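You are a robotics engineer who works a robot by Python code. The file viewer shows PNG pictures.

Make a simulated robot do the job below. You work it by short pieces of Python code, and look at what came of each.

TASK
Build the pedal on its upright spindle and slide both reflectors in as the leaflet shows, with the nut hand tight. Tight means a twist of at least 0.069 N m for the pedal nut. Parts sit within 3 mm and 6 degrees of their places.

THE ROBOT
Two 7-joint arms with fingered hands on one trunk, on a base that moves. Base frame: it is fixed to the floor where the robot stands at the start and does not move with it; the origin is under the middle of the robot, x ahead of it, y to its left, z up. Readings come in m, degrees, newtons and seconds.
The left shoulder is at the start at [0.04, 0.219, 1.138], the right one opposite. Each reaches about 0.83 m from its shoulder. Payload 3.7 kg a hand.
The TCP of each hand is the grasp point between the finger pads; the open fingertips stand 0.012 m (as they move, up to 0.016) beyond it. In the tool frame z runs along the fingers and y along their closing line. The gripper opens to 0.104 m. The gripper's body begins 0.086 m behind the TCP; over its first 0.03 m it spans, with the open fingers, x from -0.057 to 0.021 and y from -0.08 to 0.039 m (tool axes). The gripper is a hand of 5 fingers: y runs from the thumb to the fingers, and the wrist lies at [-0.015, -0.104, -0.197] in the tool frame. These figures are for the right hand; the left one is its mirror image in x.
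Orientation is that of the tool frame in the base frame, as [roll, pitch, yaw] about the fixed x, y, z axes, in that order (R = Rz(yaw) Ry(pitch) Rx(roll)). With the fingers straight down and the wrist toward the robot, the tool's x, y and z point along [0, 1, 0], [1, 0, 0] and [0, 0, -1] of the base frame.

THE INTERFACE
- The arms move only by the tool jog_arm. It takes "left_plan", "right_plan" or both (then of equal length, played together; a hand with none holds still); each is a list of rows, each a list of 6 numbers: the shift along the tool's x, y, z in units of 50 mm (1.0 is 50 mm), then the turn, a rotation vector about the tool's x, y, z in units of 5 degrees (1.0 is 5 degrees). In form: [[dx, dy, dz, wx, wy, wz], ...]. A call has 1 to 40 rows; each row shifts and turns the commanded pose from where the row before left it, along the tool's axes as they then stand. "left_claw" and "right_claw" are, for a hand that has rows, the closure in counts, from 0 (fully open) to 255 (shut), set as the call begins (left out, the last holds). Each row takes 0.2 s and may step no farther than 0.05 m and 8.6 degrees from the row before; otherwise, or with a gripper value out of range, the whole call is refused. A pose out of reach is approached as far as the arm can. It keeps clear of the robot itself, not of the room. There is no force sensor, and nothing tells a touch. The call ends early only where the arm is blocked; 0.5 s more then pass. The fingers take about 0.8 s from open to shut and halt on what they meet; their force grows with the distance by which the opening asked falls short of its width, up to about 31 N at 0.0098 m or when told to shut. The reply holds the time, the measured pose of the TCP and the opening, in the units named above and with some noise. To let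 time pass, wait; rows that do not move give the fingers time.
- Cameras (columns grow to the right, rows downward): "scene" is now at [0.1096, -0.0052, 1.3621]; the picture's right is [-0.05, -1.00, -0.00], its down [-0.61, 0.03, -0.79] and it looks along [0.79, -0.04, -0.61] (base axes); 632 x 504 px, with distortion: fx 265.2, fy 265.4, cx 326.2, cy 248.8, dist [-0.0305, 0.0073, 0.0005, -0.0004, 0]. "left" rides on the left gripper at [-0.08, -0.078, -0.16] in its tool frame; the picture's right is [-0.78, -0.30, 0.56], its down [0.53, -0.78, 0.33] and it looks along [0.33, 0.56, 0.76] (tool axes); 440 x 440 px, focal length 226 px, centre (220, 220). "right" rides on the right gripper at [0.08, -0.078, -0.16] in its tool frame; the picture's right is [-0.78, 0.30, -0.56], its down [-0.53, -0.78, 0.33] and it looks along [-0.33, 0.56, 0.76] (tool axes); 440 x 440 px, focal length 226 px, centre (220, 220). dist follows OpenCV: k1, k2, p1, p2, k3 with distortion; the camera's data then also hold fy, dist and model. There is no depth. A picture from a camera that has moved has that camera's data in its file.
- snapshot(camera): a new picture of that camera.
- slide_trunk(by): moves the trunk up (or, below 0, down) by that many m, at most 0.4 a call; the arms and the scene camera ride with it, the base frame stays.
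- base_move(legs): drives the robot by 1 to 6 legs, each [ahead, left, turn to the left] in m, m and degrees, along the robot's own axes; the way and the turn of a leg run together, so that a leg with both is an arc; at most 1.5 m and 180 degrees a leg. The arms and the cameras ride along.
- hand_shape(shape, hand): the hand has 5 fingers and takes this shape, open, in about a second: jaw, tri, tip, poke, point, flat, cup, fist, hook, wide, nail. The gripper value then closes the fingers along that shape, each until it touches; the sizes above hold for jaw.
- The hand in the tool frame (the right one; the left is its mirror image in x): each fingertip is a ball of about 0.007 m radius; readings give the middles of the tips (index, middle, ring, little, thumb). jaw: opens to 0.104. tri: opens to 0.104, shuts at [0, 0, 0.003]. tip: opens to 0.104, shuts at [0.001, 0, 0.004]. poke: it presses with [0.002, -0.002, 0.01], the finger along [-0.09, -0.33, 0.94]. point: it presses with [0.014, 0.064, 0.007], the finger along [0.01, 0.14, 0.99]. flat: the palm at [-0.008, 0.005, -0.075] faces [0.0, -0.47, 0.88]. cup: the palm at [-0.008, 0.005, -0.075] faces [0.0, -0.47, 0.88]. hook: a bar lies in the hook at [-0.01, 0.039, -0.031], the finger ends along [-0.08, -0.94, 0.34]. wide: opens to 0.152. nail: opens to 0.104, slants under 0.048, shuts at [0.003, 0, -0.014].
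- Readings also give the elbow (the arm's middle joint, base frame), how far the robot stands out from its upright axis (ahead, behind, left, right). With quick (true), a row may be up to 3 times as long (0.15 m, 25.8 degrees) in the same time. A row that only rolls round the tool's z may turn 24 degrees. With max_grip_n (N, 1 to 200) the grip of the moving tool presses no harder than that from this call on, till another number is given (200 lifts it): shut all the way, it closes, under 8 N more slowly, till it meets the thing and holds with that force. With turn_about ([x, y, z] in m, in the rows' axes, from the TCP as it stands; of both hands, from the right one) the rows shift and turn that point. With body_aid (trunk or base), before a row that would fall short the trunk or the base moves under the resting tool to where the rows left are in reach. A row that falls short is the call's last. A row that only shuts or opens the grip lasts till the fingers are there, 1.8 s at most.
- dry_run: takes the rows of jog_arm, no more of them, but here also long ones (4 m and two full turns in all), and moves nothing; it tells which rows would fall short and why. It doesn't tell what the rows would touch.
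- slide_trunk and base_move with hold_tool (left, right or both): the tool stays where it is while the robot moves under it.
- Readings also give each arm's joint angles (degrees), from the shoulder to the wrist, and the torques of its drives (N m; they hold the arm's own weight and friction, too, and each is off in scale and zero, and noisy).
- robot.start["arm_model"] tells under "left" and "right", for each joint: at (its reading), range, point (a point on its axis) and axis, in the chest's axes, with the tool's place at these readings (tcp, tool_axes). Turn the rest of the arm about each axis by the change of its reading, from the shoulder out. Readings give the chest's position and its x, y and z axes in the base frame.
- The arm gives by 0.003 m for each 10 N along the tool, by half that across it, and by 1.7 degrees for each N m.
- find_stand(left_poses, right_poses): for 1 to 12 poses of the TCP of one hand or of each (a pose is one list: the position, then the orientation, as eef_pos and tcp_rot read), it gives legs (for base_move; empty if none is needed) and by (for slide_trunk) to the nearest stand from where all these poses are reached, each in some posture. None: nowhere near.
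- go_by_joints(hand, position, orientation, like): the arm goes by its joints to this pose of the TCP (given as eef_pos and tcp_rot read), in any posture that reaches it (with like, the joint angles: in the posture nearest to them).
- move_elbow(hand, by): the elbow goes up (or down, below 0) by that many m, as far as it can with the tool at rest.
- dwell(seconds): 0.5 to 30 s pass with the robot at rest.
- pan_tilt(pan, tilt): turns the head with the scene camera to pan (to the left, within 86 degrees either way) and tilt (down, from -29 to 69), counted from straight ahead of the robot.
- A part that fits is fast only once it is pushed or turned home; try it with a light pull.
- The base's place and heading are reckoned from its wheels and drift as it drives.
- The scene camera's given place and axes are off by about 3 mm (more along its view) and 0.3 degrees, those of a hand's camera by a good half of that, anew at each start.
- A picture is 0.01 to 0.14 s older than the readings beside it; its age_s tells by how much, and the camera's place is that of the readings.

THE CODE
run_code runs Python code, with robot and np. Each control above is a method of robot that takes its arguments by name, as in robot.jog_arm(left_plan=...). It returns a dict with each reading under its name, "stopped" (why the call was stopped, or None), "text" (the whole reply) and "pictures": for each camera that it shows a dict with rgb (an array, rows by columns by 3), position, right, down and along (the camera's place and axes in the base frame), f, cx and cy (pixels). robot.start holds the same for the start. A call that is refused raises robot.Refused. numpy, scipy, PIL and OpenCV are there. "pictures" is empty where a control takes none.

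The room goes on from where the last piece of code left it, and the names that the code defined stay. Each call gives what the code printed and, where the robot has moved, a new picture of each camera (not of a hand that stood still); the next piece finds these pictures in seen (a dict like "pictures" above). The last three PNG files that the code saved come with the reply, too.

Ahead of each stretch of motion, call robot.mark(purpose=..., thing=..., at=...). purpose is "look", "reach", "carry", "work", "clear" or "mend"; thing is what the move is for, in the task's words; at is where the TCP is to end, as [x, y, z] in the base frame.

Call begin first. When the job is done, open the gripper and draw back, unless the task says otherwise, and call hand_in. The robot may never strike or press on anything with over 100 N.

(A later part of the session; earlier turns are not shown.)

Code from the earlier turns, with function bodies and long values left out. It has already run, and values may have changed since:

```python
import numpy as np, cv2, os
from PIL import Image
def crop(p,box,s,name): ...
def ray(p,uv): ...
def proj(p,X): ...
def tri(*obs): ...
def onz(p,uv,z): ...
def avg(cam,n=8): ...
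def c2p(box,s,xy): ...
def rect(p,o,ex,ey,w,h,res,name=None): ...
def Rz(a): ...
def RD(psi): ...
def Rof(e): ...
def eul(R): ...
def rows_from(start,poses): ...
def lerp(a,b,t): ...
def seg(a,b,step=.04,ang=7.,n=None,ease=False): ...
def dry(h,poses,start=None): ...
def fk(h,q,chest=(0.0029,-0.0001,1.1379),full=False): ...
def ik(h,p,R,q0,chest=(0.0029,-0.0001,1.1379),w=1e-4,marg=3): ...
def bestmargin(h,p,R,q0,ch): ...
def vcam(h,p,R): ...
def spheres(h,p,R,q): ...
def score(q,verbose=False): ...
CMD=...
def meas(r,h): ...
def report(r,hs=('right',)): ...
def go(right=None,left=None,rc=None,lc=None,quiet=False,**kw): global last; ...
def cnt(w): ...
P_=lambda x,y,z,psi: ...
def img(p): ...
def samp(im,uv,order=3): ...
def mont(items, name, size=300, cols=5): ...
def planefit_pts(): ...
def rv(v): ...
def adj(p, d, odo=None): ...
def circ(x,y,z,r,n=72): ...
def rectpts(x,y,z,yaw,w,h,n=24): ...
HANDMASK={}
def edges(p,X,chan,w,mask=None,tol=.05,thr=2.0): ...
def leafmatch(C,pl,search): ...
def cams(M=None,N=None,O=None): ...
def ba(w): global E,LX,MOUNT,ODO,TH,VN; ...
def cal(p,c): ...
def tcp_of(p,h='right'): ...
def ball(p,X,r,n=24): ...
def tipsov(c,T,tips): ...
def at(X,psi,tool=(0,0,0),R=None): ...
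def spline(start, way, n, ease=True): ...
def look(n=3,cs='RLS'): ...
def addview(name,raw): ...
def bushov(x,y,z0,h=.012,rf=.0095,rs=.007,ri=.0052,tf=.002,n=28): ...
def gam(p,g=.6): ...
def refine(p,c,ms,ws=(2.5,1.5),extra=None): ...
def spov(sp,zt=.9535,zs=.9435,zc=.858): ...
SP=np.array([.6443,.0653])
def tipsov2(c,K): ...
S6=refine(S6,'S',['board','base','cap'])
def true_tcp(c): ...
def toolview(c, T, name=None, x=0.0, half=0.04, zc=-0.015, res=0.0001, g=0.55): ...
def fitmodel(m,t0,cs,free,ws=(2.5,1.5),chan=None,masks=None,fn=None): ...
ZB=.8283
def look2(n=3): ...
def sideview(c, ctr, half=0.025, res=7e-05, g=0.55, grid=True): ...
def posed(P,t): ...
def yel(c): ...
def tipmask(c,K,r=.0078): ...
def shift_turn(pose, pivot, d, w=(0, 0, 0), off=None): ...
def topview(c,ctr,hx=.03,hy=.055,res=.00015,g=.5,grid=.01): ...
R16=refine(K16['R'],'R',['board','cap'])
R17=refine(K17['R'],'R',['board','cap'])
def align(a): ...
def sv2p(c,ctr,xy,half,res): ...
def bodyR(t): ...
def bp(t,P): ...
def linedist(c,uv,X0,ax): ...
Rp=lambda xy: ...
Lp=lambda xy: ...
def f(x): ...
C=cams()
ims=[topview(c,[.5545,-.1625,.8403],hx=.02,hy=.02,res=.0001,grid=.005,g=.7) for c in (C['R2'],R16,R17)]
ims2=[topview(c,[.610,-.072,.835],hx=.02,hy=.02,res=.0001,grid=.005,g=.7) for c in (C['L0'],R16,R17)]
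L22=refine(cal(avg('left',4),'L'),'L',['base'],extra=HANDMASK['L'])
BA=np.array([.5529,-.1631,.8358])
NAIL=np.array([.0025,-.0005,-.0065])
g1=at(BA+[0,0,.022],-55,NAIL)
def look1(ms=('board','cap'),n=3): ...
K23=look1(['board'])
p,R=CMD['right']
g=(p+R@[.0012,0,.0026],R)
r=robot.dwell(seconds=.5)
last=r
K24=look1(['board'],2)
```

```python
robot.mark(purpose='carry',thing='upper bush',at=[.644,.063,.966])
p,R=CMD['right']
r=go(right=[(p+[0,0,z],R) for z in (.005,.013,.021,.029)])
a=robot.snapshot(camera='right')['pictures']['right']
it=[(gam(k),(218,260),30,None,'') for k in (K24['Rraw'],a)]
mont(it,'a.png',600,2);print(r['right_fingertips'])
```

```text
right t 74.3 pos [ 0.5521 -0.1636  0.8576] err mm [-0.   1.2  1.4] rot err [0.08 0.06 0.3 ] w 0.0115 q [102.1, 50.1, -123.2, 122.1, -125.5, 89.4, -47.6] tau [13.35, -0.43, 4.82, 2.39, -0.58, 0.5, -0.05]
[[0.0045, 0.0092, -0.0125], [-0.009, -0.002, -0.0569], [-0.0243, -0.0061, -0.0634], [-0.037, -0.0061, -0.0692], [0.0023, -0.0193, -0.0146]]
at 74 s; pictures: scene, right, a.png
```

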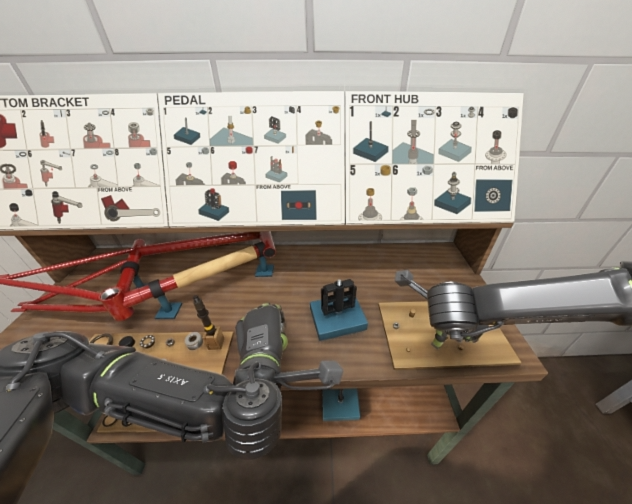

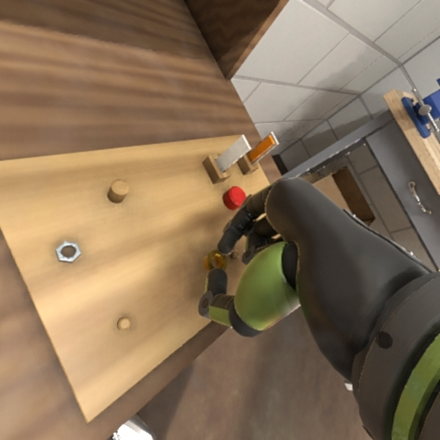

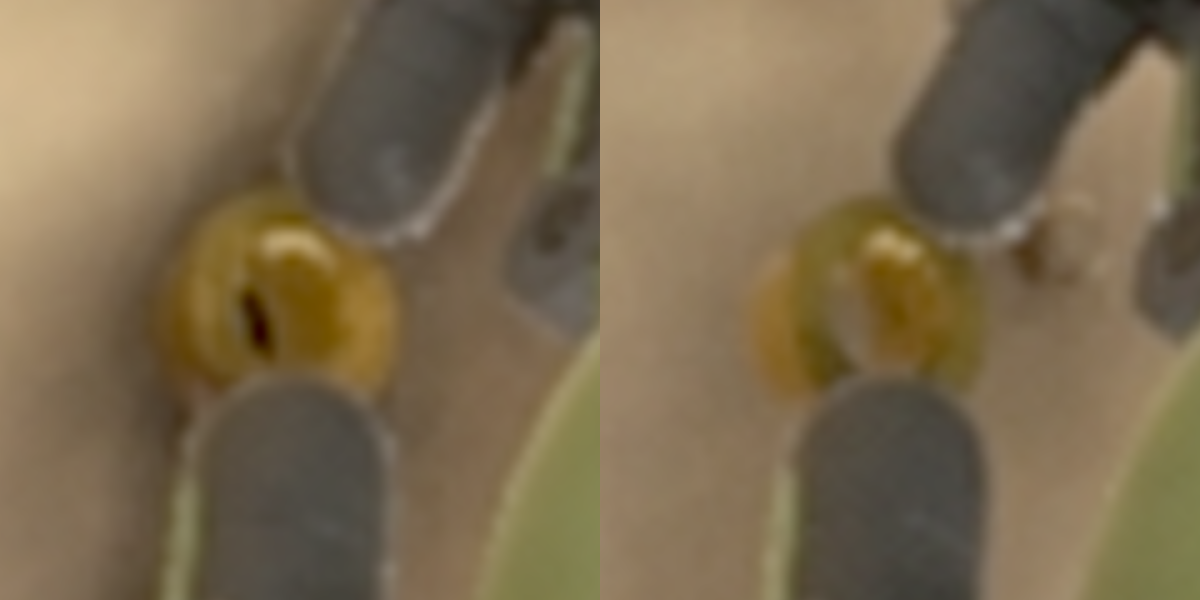

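```python
HB=np.array([.003,-.005,.003]);OFF=np.array([-.0008,-.0005,0.])
r=go(right=spline(CMD['right'],[at([.565,-.14,.935],-57,HB),at([.61,-.03,.98],-63,HB),at([.64,.045,.98],-68,HB),at([*SP,.965],-70,HB)],13))
K25=look2()
Image.fromarray(np.hstack([sideview(K25[c],[*SP,.962]) for c in 'RL'])).save('a.png')
it=[(gam(K25[c]),proj(K25[c],[*SP,.966]),hw,None,c) for c,hw in(('R',28),('L',32))]
mont(it,'b.png',700,2);print(last['chest position'],last['left_eef_pos'])
```

```text
right t 78.3 pos [0.6427 0.0606 0.9692] err mm [-1.3  0.5  1.2] rot err [ 0.03 -0.09  0.1 ] w 0.0118 q [110.2, 3.5, -113.3, 77.7, -90.0, 101.5, -42.6] tau [17.72, 1.73, 4.01, -0.22, -0.54, 0.49, -0.12]
tcp [0.6429 0.0608 0.9704] minus cmd mm [-1.1  0.7  2.4] rot [ 0.25 -0.08  0.21]
refine R [-0.37 -0.41 -0.05] [ 0.03 -0.03  0.01] 35
refine L [0.26 0.59 0.06] [-0.04  0.01  0.02] 24
true tcp [0.6436 0.0608 0.9703] [-0.4  0.7  2.3]
[0.1215, 0.1205, 1.1372] [0.5565, 0.1917, 0.9175]
at 78 s; pictures: scene, right, a.png, b.png
```

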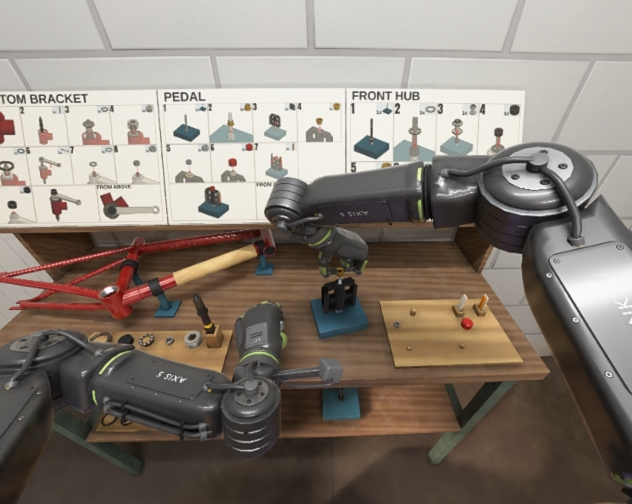

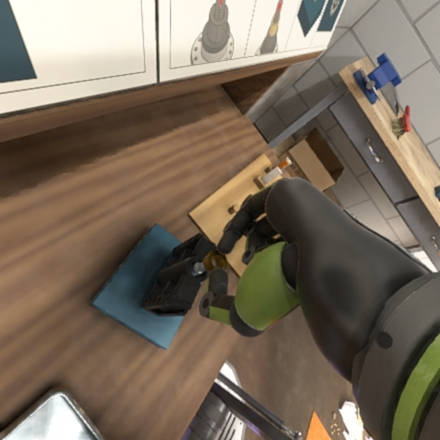

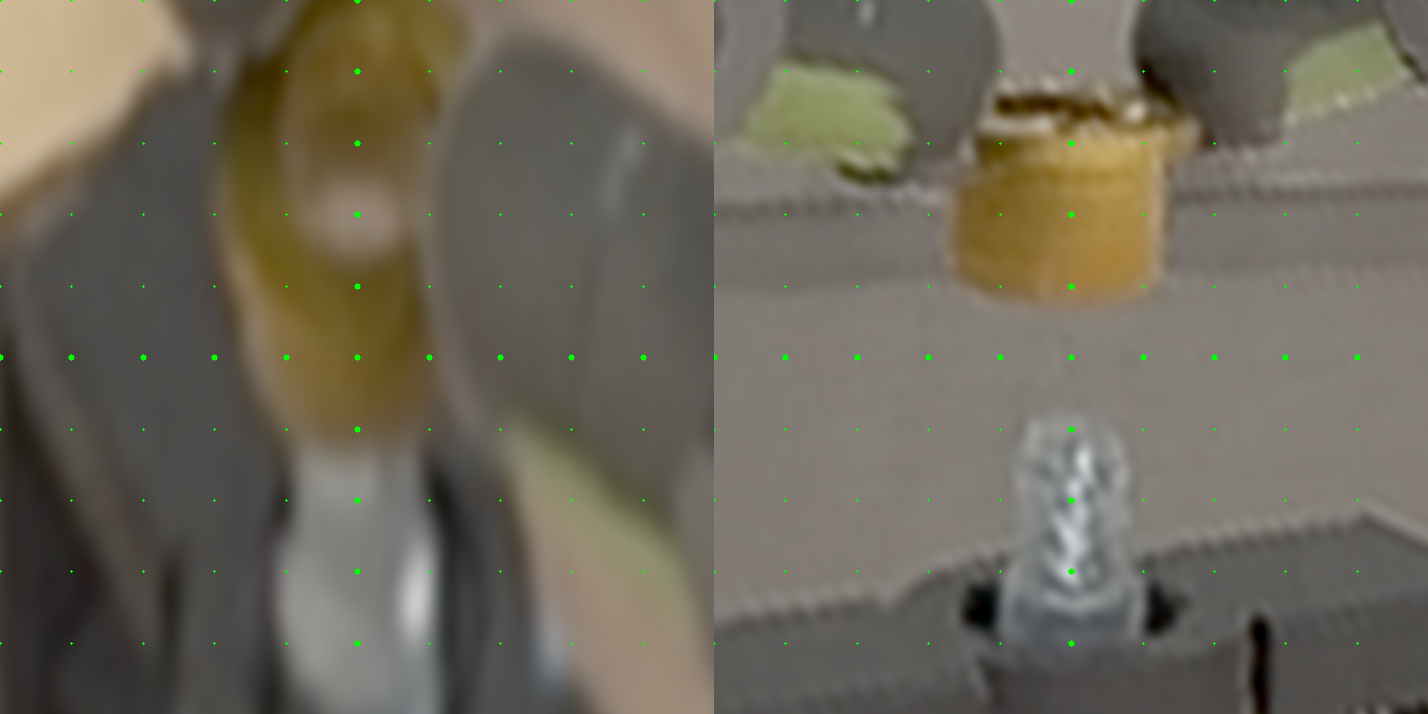

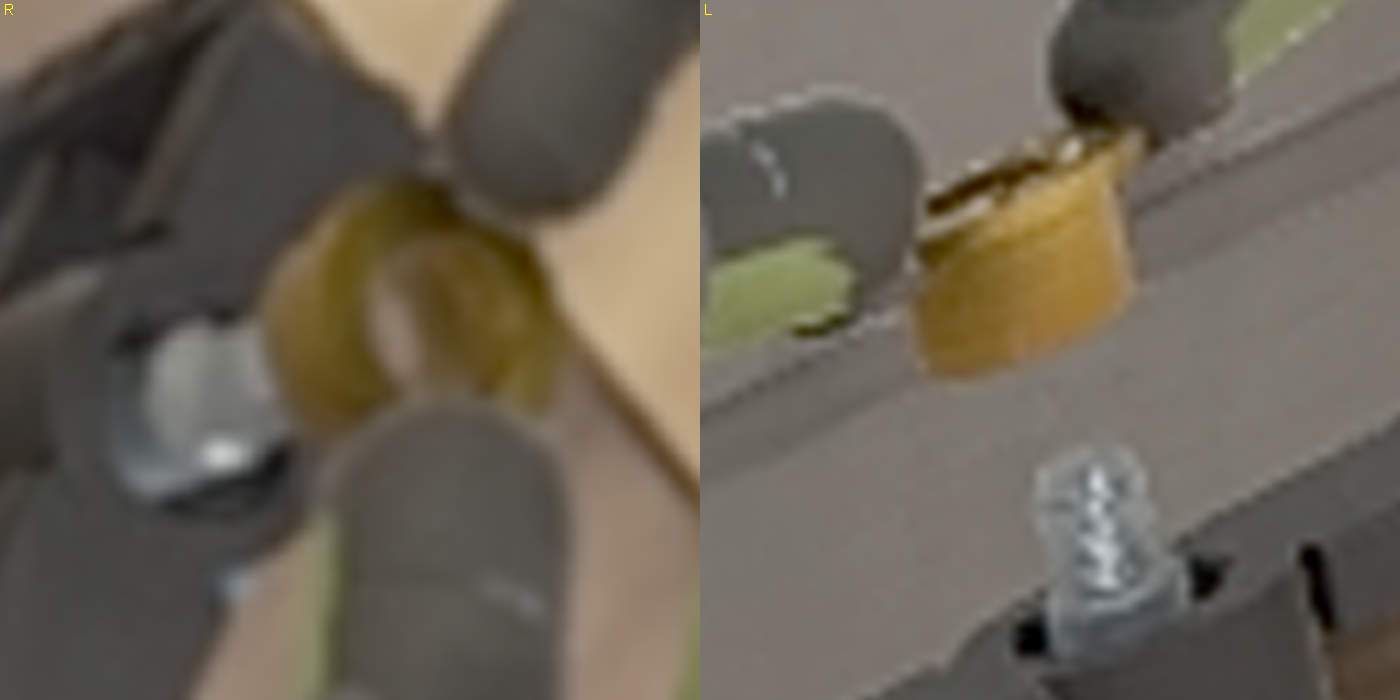

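```python
p,R=CMD['right'];off=K25['T'][0]-p
g1=shift_turn(CMD['right'],[*SP,.9667],[-.0008,-.0006,-.006],[-2,0,0],off)
g2=(g1[0]+[0,0,-.0115],g1[1])
r=go(right=seg(CMD['right'],g1,n=2)+seg(g1,g2,n=3))
K26=look2()
Image.fromarray(np.hstack([sideview(K26[c],[*SP,.95]) for c in 'RL'])).save('a.png')
```

```text
right t 79.6 pos [0.6413 0.0589 0.9526] err mm [-1.9 -0.7  1.9] rot err [0.07 0.04 0.11] w 0.0118 q [108.5, 2.2, -114.9, 77.3, -91.0, 101.6, -41.9] tau [17.46, 1.22, 4.18, -0.09, -0.61, 0.47, -0.03]
tcp [0.6406 0.0594 0.9529] minus cmd mm [-2.6 -0.2  2.2] rot [0.13 0.23 0.23]
refine R [-1.01 -0.78 -0.69] [ 0.04 -0.08  0.03] 35
refine L [0.28 0.55 0.05] [-0.04  0.01  0.02] 24
true tcp [0.6422 0.06   0.9529] [-1.   0.4  2.3]
at 80 s; pictures: scene, right, a.png
```

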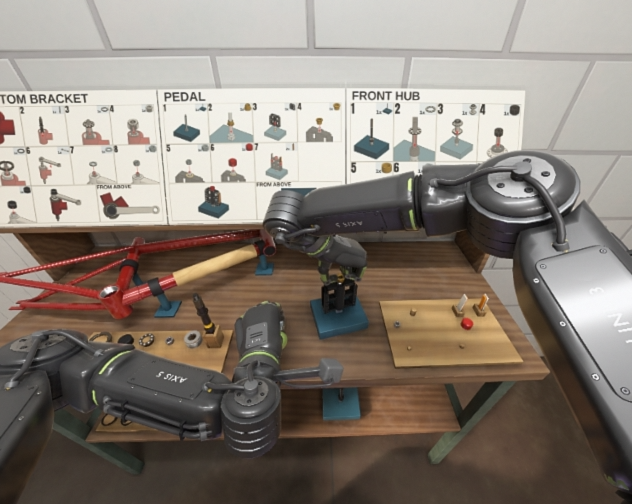

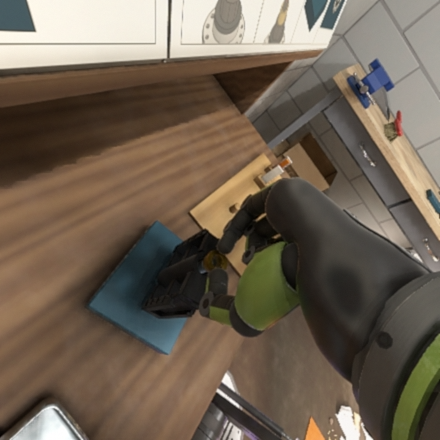

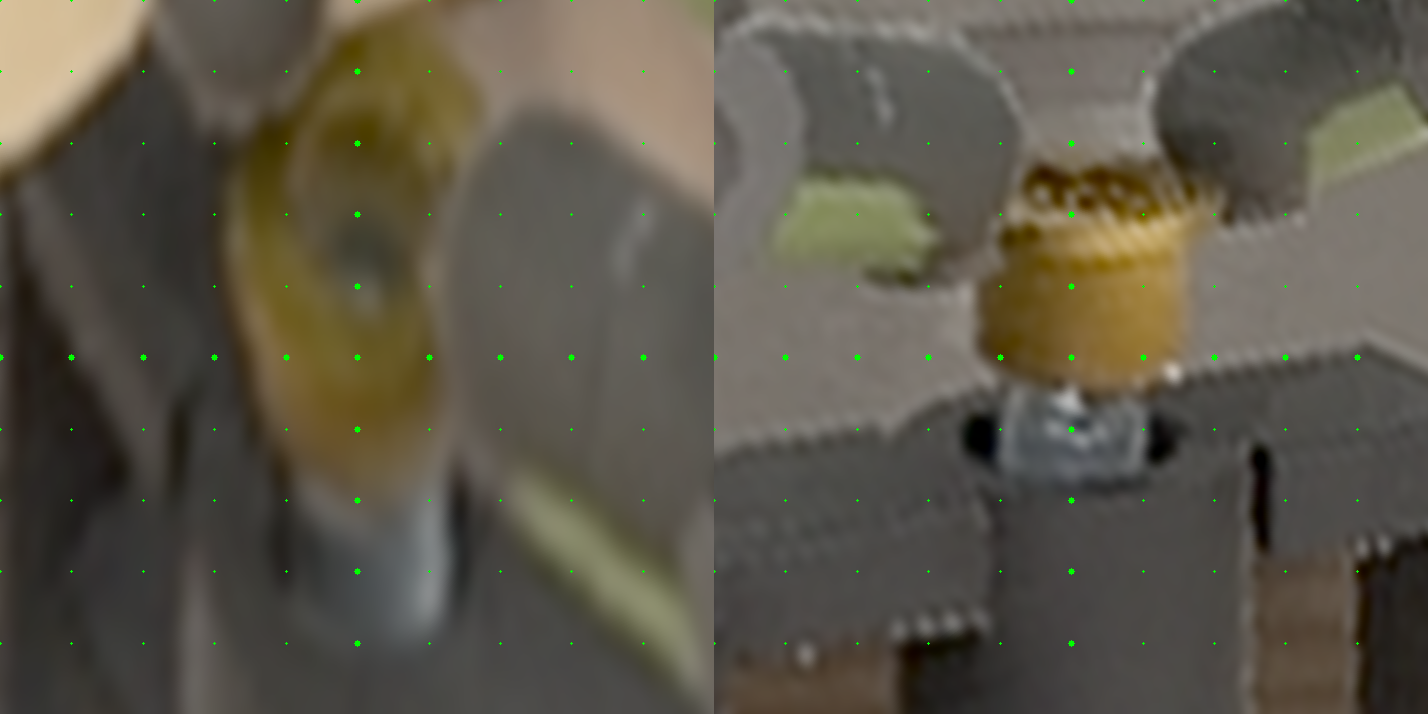

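```python
robot.mark(purpose='work',thing='upper bush',at=[.642,.061,.94])
p,R=CMD['right'];g1=(p+[-.0001,.0010,-.001],R);g2=(g1[0]+[0,0,-.0065],R)
r=go(right=[g1]+seg(g1,g2,n=4))
K27=look2()
Image.fromarray(np.hstack([sideview(K27[c],[*SP,.95]) for c in 'RL'])).save('a.png')
```

```text
right t 80.9 pos [0.6433 0.0607 0.9448] err mm [0.2 0.1 1.6] rot err [0.07 0.04 0.11] w 0.0119 q [107.6, 1.8, -115.2, 76.8, -91.4, 101.1, -41.5] tau [17.82, 0.39, 4.58, 0.54, -0.33, 0.09, -0.02]
tcp [0.6422 0.06   0.9455] minus cmd mm [-0.9 -0.6  2.4] rot [0.21 0.23 0.11]
refine R [-1.06 -0.07 -0.93] [-0.01 -0.08  0.03] 34
refine L [0.16 0.62 0.02] [-0.04  0.01  0.02] 22
true tcp [0.6432 0.0613 0.9454] [0.1 0.7 2.3]
at 81 s; pictures: scene, right, a.png
```

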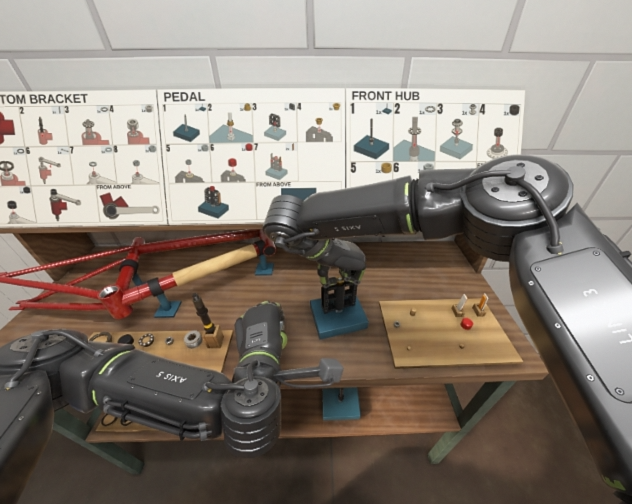

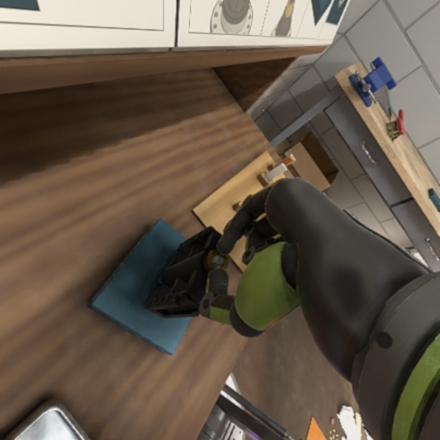

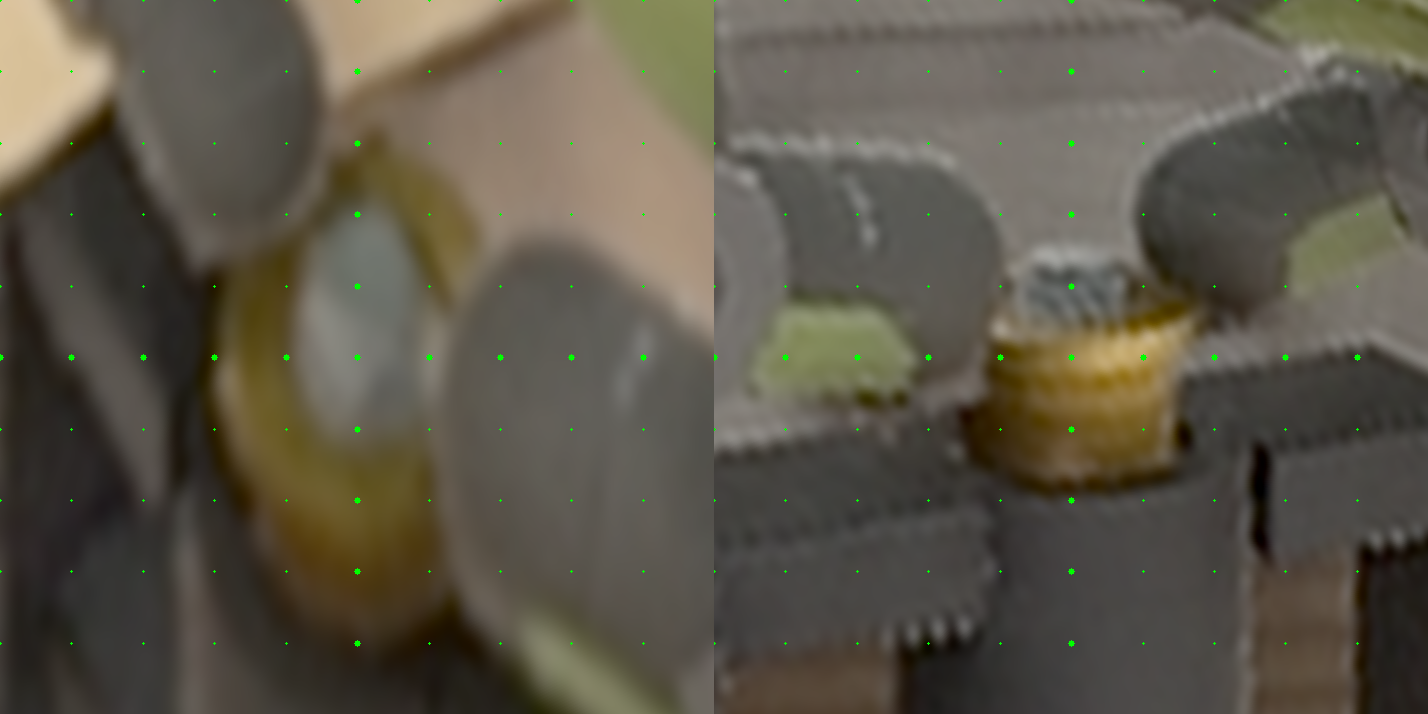

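```python
p,R=CMD['right'];g=(p+[0,0,-.006],R)
r=go(right=seg(CMD['right'],g,n=3))
r=go(right=[g,g,g],rc=180)
K28=look2()
Image.fromarray(np.hstack([sideview(K28[c],[*SP,.95]) for c in 'RL'])).save('a.png')
```

```text
right t 81.8 pos [0.6427 0.061  0.9397] err mm [-0.4  0.4  2.5] rot err [ 0.2  -0.02  0.01] w 0.0119 q [107.2, 1.9, -115.5, 77.1, -91.8, 100.7, -41.0] tau [16.7, 0.35, 5.07, 0.75, -0.01, 0.16, -0.1]
right t 83.4 pos [0.6414 0.0611 0.9391] err mm [-1.7  0.5  1.9] rot err [0.03 0.14 0.11] w 0.0305 q [107.1, 1.8, -115.5, 77.1, -91.7, 100.7, -41.0] tau [17.73, 1.95, 4.33, -0.14, -0.56, 0.61, -0.06]
tcp [0.6401 0.0605 0.9384] minus cmd mm [-3.  -0.1  1.3] rot [0.24 0.3  0.09]
refine R [-0.78  0.47 -0.66] [-0.03 -0.06 -0.  ] 24
refine L [ 0.53  0.52 -0.03] [-0.03  0.03  0.02] 26
true tcp [0.6403 0.0618 0.9382] [-2.8  1.2  1. ]
at 83 s; pictures: scene, right, a.png
```

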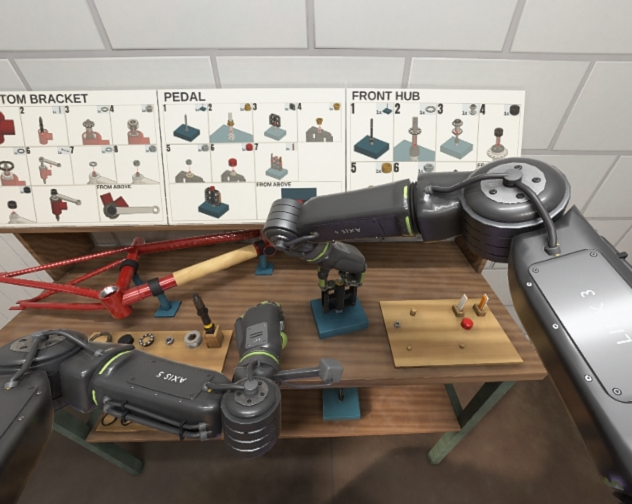

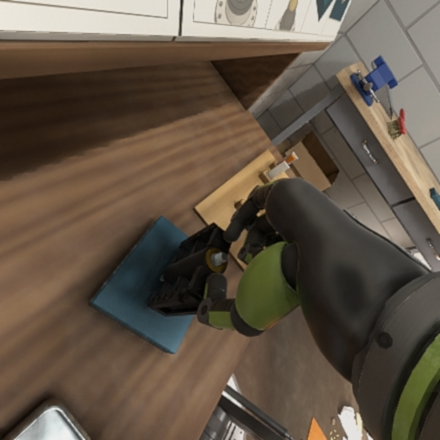

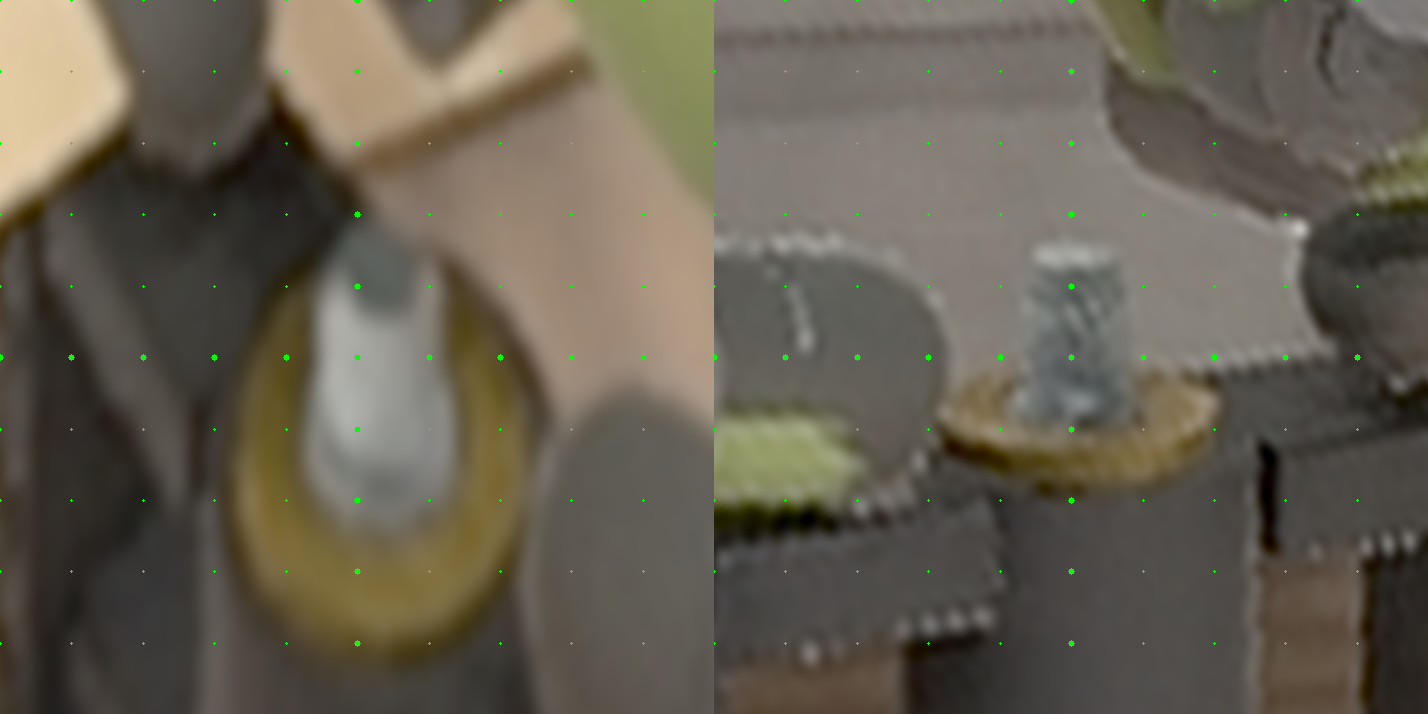

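```python
NUT=np.array([.6085,-.073,.835])
ims=[topview(c,NUT,hx=.015,hy=.015,res=.00006,grid=.005,g=.8) for c in (R17,K23['R'],K24['R'])]
Image.fromarray(np.hstack(ims)).save('a.png')
Image.fromarray(np.hstack([sideview(S6,[.6085,-.073,.835],half=.015,res=.00006),sideview(K24['R'],[.641,-.1215,.835],half=.025,res=.0001)])).save('b.png')
NP=np.array([.0025,-.0005,-.0065])
for sg,lim in ((1,90),(-1,-150)):
    ps=[at([*SP,.975],-70,NP)]+[at([*SP,.955],a,NP) for a in range(-70,lim+sg,10*sg)]
    print(sg,[ (i+2,a) for i,a in enumerate(range(-70,lim+sg,10*sg))],dry('right',ps)[:420])
```

```text
Traceback (most recent call last):
  File "code58", line 5, in <module>
    Image.fromarray(np.hstack([sideview(S6,[.6085,-.073,.835],half=.015,res=.00006),sideview(K24['R'],[.641,-.1215,.835],half=.025,res=.0001)])).save('b.png')
                    ~~~~~~~~~^^^^^^^^^^^^^^^^^^^^^^^^^^^^^^^^^^^^^^^^^^^^^^^^^^^^^^^^^^^^^^^^^^^^^^^^^^^^^^^^^^^^^^^^^^^^^^^^^^^^^^^^^^^^^^^^^^
ValueError: all the input array dimensions except for the concatenation axis must match exactly, but along dimension 0, the array at index 0 has size 499 and the array at index 1 has size 500
at 83 s; pictures: a.png
```

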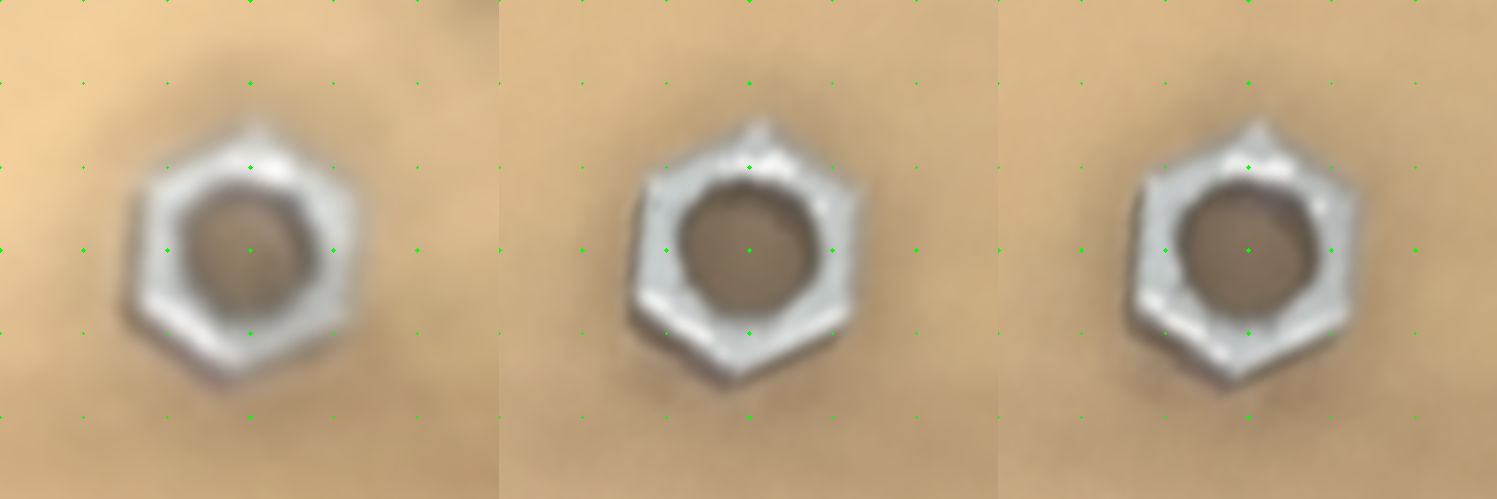

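```python
Image.fromarray(np.hstack([sideview(c,[.641,-.1215,.835],half=.025,res=.0001) for c in (K24['R'],K23['R'])])).save('b.png')
NP=np.array([.0025,-.0005,-.0065])
for sg,lim in ((1,90),(-1,-150)):
    ps=[at([*SP,.975],-70,NP)]+[at([*SP,.955],a,NP) for a in range(-70,lim+sg,10*sg)]
    print(sg,[ (i+2,a) for i,a in enumerate(range(-70,lim+sg,10*sg))],dry('right',ps)[:420])
```

```text
1 [(2, -70), (3, -60), (4, -50), (5, -40), (6, -30), (7, -20), (8, -10), (9, 0), (10, 10), (11, 20), (12, 30), (13, 40), (14, 50), (15, 60), (16, 70), (17, 80), (18, 90)] right hand would fall short: row 15, 16, 17, 18 (row 15: joint 7 at its end (1 is at the shoulder); short by 0.001 m and 7.0 degrees; another posture of the arm reaches the last pose; with body_aid the robot looks for a place from which the rows are in reach)
right fingertips at the last pose, as now bent (base frame): [[0.644, 0.089, 0.965], [0.655, 0.064, 0.998], [0.671, 0.06, 1.007], [0.683, 0.059, 1.014], [0.645,
-1 [(2, -70), (3, -80), (4, -90), (5, -100), (6, -110), (7, -120), (8, -130), (9, -140), (10, -150)] right hand would fall short: row 10 (row 10: joint 3, 6 at its end (1 is at the shoulder); short by 0.003 m and 6.0 degrees; no clear posture reaches the last pose from here; it does with the base 0.1 m ahead and 0.0 to the left; it does with the tool turned by [8.0, -13.0, 0.0] degrees about the base axes; with body_aid the robot looks for a place from which the rows are in reach)
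right fingertips at the last pose,
at 83 s; pictures: scene, b.png
```

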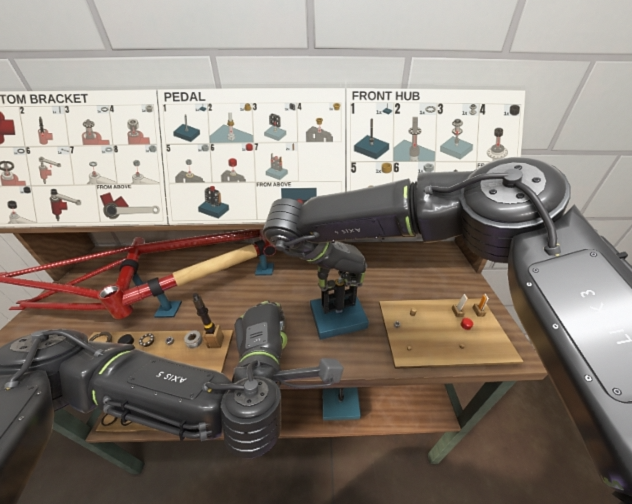

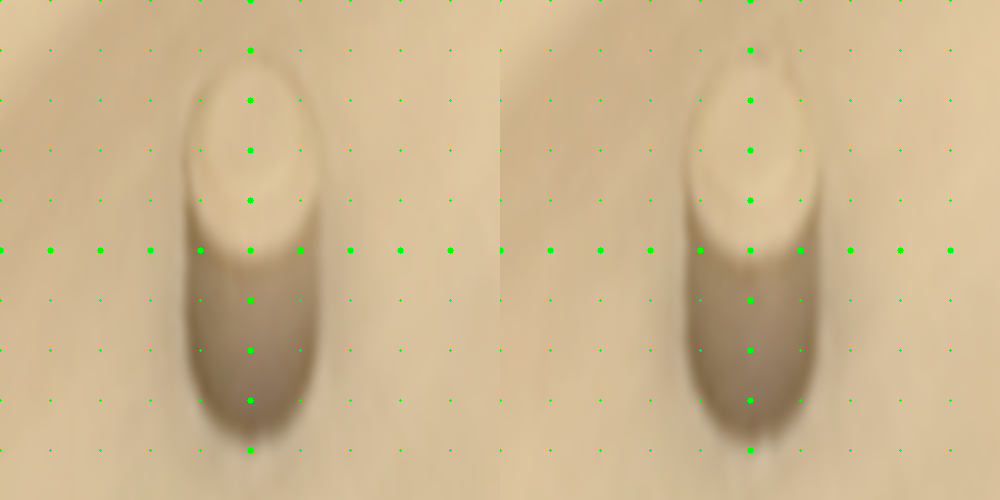

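```python
robot.mark(purpose='reach',thing='pedal nut',at=[.609,-.075,.822])
p,R=CMD['right'];OFF=np.array([-.001,.001,.0018]);NB=np.array([.6085,-.0729,ZB])
ps=spline(CMD['right'],[(p+[0,0,.03],R),at([.63,0.0,.985],-38,NP),at([.612,-.065,.93],5,NP),at(NB+[0,0,.035],25,NP),at(NB+[0,0,.0085],25,NP)],22)
print(np.abs(np.array(rows_from(CMD['right'],ps))).max(0))
r=go(right=ps,rc=196)
K29=look1(['board','cap'])
Image.fromarray(topview(K29['R'],NUT,hx=.03,hy=.03,res=.00008,grid=.005,g=.8)).save('a.png')
print('nut in tool',K29['T'][1].T@(NB-K29['T'][0]),K29['tips'])
```

```text
[0.3045 0.2503 0.3196 0.073  0.053  1.6269]
right t 88.8 pos [ 0.6095 -0.0753  0.831 ] err mm [-1.5  0.7  2.5] rot err [-0.18  0.14 -0.1 ] w 0.024 q [99.8, 52.5, -124.3, 111.1, -128.1, 35.8, -124.2] tau [13.73, -0.79, 6.19, 2.29, -0.49, -0.42, 0.03]
tcp [ 0.6092 -0.0751  0.83  ] minus cmd mm [-1.8  0.8  1.5] rot [-0.2   0.28 -0.08]
refine R [-1.26 -0.79 -0.09] [ 0.05 -0.07  0.01] 53
true tcp [ 0.6087 -0.0735  0.8296] [-2.3  2.5  1.1]
nut in tool [0.0006 0.0001 0.0013] [[0.0033, 0.0197, -0.0131], [0.003, -0.0204, -0.0156]]
at 89 s; pictures: scene, right, a.png
```

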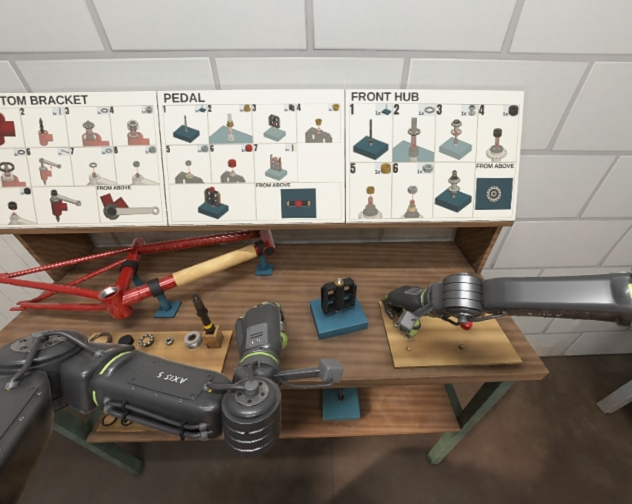

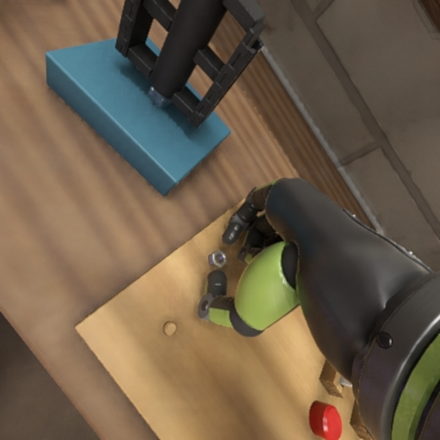

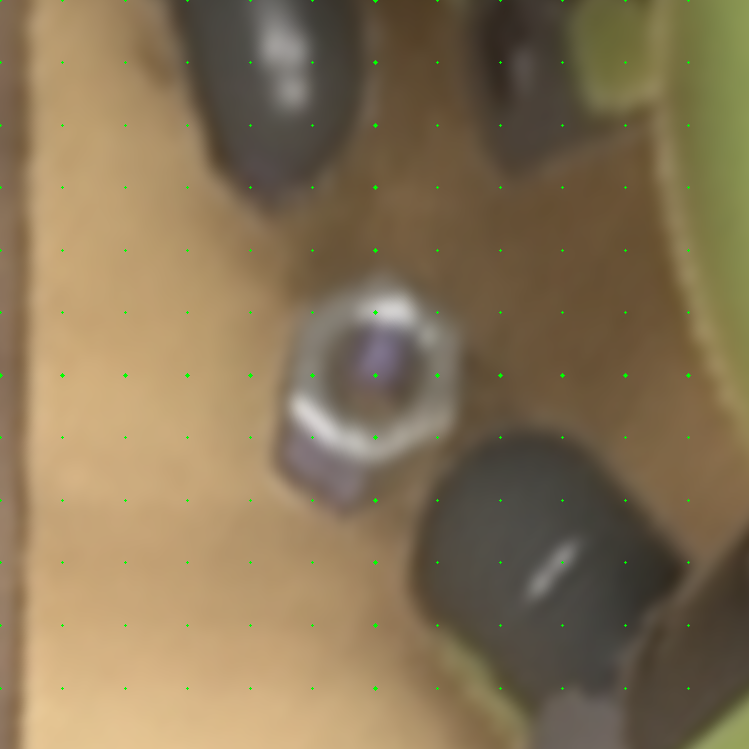

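```python
p,R=CMD['right'];g=(p+R@[-.0019,.0006,.0080],R)
r=go(right=seg(CMD['right'],g,n=3),quiet=True)
r=go(right=[g],rc=255,max_grip_n=5)
r=robot.dwell(seconds=.5);last=r;print(r['clock'],r['right_gripper_width'],r['right_fingertips'],r['right_joint torques'])
K30=look1(['board','cap'],2)
Image.fromarray(topview(K30['R'],NUT,hx=.03,hy=.03,res=.00008,grid=.005,g=.8)).save('a.png')
print('nut in tool',K30['T'][1].T@(NB-K30['T'][0]),K30['tips'])
```

```text
right t 91.6 pos [ 0.6101 -0.0751  0.8224] err mm [-2.3  2.3  1.9] rot err [-0.27  0.1  -0.1 ] w 0.0087 q [98.4, 52.3, -124.2, 110.3, -129.3, 35.1, -123.8] tau [14.12, -0.47, 6.11, 1.95, -0.35, -0.47, -0.04]
92.1 0.0086 [[0.0041, 0.0102, -0.0139], [-0.0082, -0.0032, -0.0559], [-0.0256, -0.0058, -0.0631], [-0.0358, -0.008, -0.067], [0.0029, -0.0131, -0.0149]] [14.38, -0.75, 6.3, 1.73, -0.34, -0.5, -0.02]
tcp [ 0.6099 -0.0769  0.8232] minus cmd mm [-2.4  0.5  2.7] rot [-0.28  0.12 -0.04]
refine R [-0.37  0.02  0.06] [ 0.01 -0.02  0.01] 15
true tcp [ 0.6097 -0.0767  0.8229] [-2.7  0.8  2.4]
nut in tool [ 0.0039  0.0005 -0.0054] [[0.0041, 0.0102, -0.0139], [0.0029, -0.0131, -0.0149]]
at 92 s; pictures: scene, right, a.png
```

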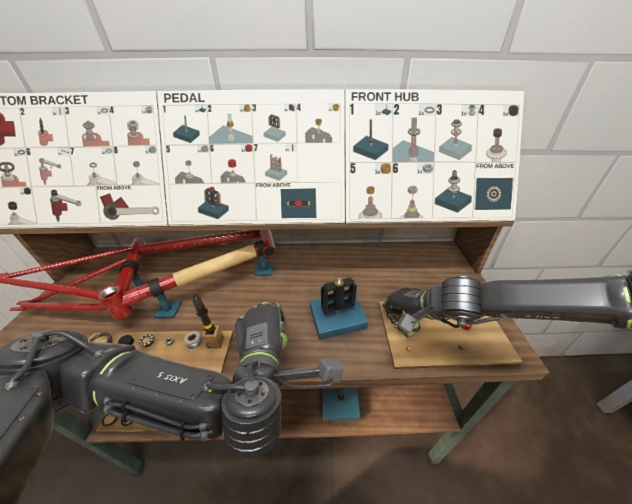

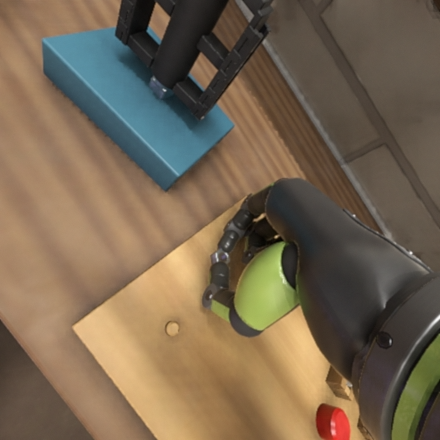

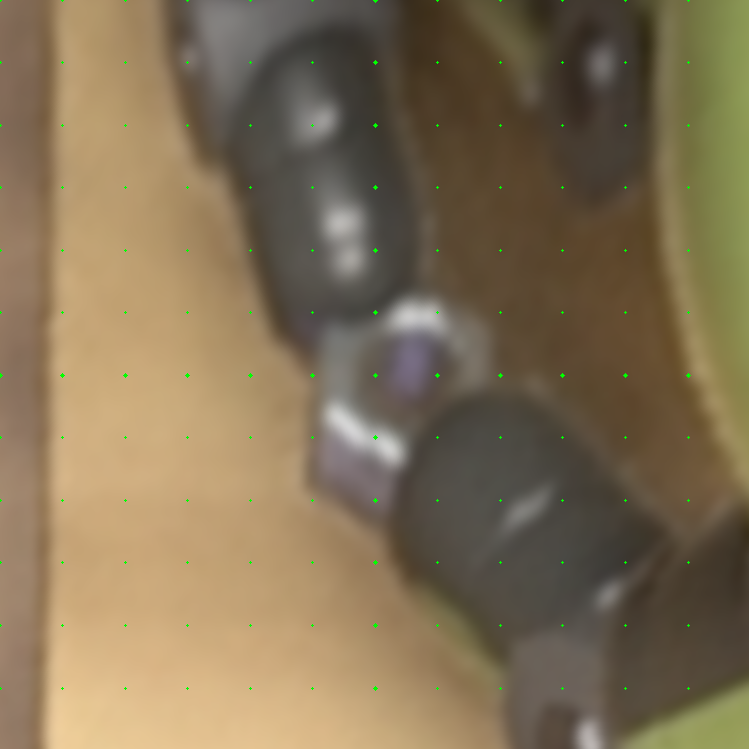

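```python
robot.mark(purpose='carry',thing='pedal nut',at=[.645,.063,.958])
p,R=CMD['right']
r=go(right=[(p+[0,0,z],R) for z in (.005,.013,.021,.029)])
a=robot.snapshot(camera='right')['pictures']['right']
it=[(gam(k,.8),(218,260),24,None,'') for k in (K30['Rraw'],a)]
mont(it,'a.png',600,2);print(r['right_fingertips'])
```

```text
right t 93.5 pos [ 0.6106 -0.076   0.8516] err mm [-1.8  1.4  2.1] rot err [-0.18  0.14 -0.1 ] w 0.0083 q [102.9, 53.3, -124.2, 112.0, -123.4, 37.0, -127.4] tau [14.03, -0.63, 6.24, 1.95, -0.45, -0.46, -0.02]
[[0.0039, 0.011, -0.0132], [-0.0087, -0.0029, -0.0571], [-0.0256, -0.0058, -0.0631], [-0.0372, -0.0057, -0.0691], [0.0017, -0.0133, -0.0142]]
at 94 s; pictures: scene, right, a.png
```

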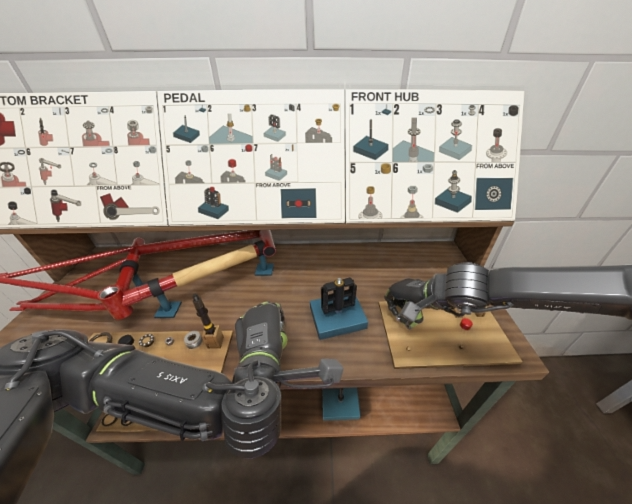

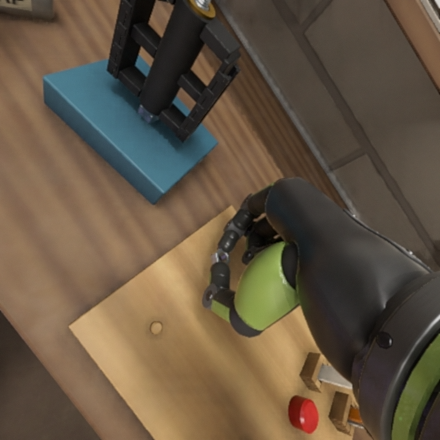

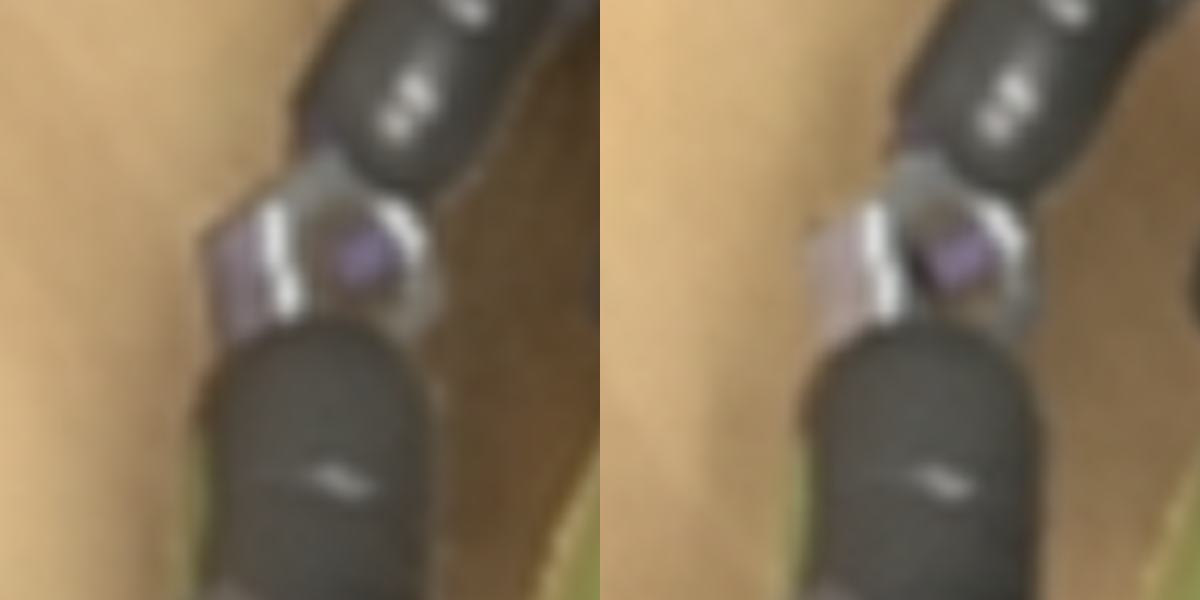

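```python
HN=np.array([.0025,-.001,-.006]);OFF=np.array([-.0015,.0005,.001])
r=go(right=spline(CMD['right'],[at([.612,-.06,.93],29,HN),at([.628,-.01,.975],35,HN),at([.642,.05,.975],40,HN),at([*SP,.962],42,HN)],12))
K31=look2()
Image.fromarray(np.hstack([sideview(K31[c],[*SP,.96],half=.02,res=.000055) for c in 'RL'])).save('a.png')
it=[(gam(K31[c]),proj(K31[c],[*SP,.962]),hw,None,c) for c,hw in(('R',24),('L',28))]
mont(it,'b.png',700,2)
```

```text
right t 96.4 pos [0.6477 0.0657 0.9571] err mm [-0.5  2.1  2.1] rot err [ 0.13 -0.15  0.1 ] w 0.0083 q [109.1, 32.8, -112.9, 99.0, -93.1, 41.5, -151.5] tau [17.48, 0.08, 6.79, 0.78, -0.41, -0.85, 0.0]
tcp [0.6482 0.0661 0.9562] minus cmd mm [0.  2.5 1.2] rot [-0.01 -0.11  0.23]
refine R [-0.84 -0.01 -0.42] [-0.01 -0.06  0.02] 33
refine L [ 0.11 -0.34  0.02] [ 0.01  0.01 -0.01] 21
true tcp [0.6472 0.0664 0.9559] [-1.   2.8  0.9]
at 96 s; pictures: scene, right, a.png, b.png
```

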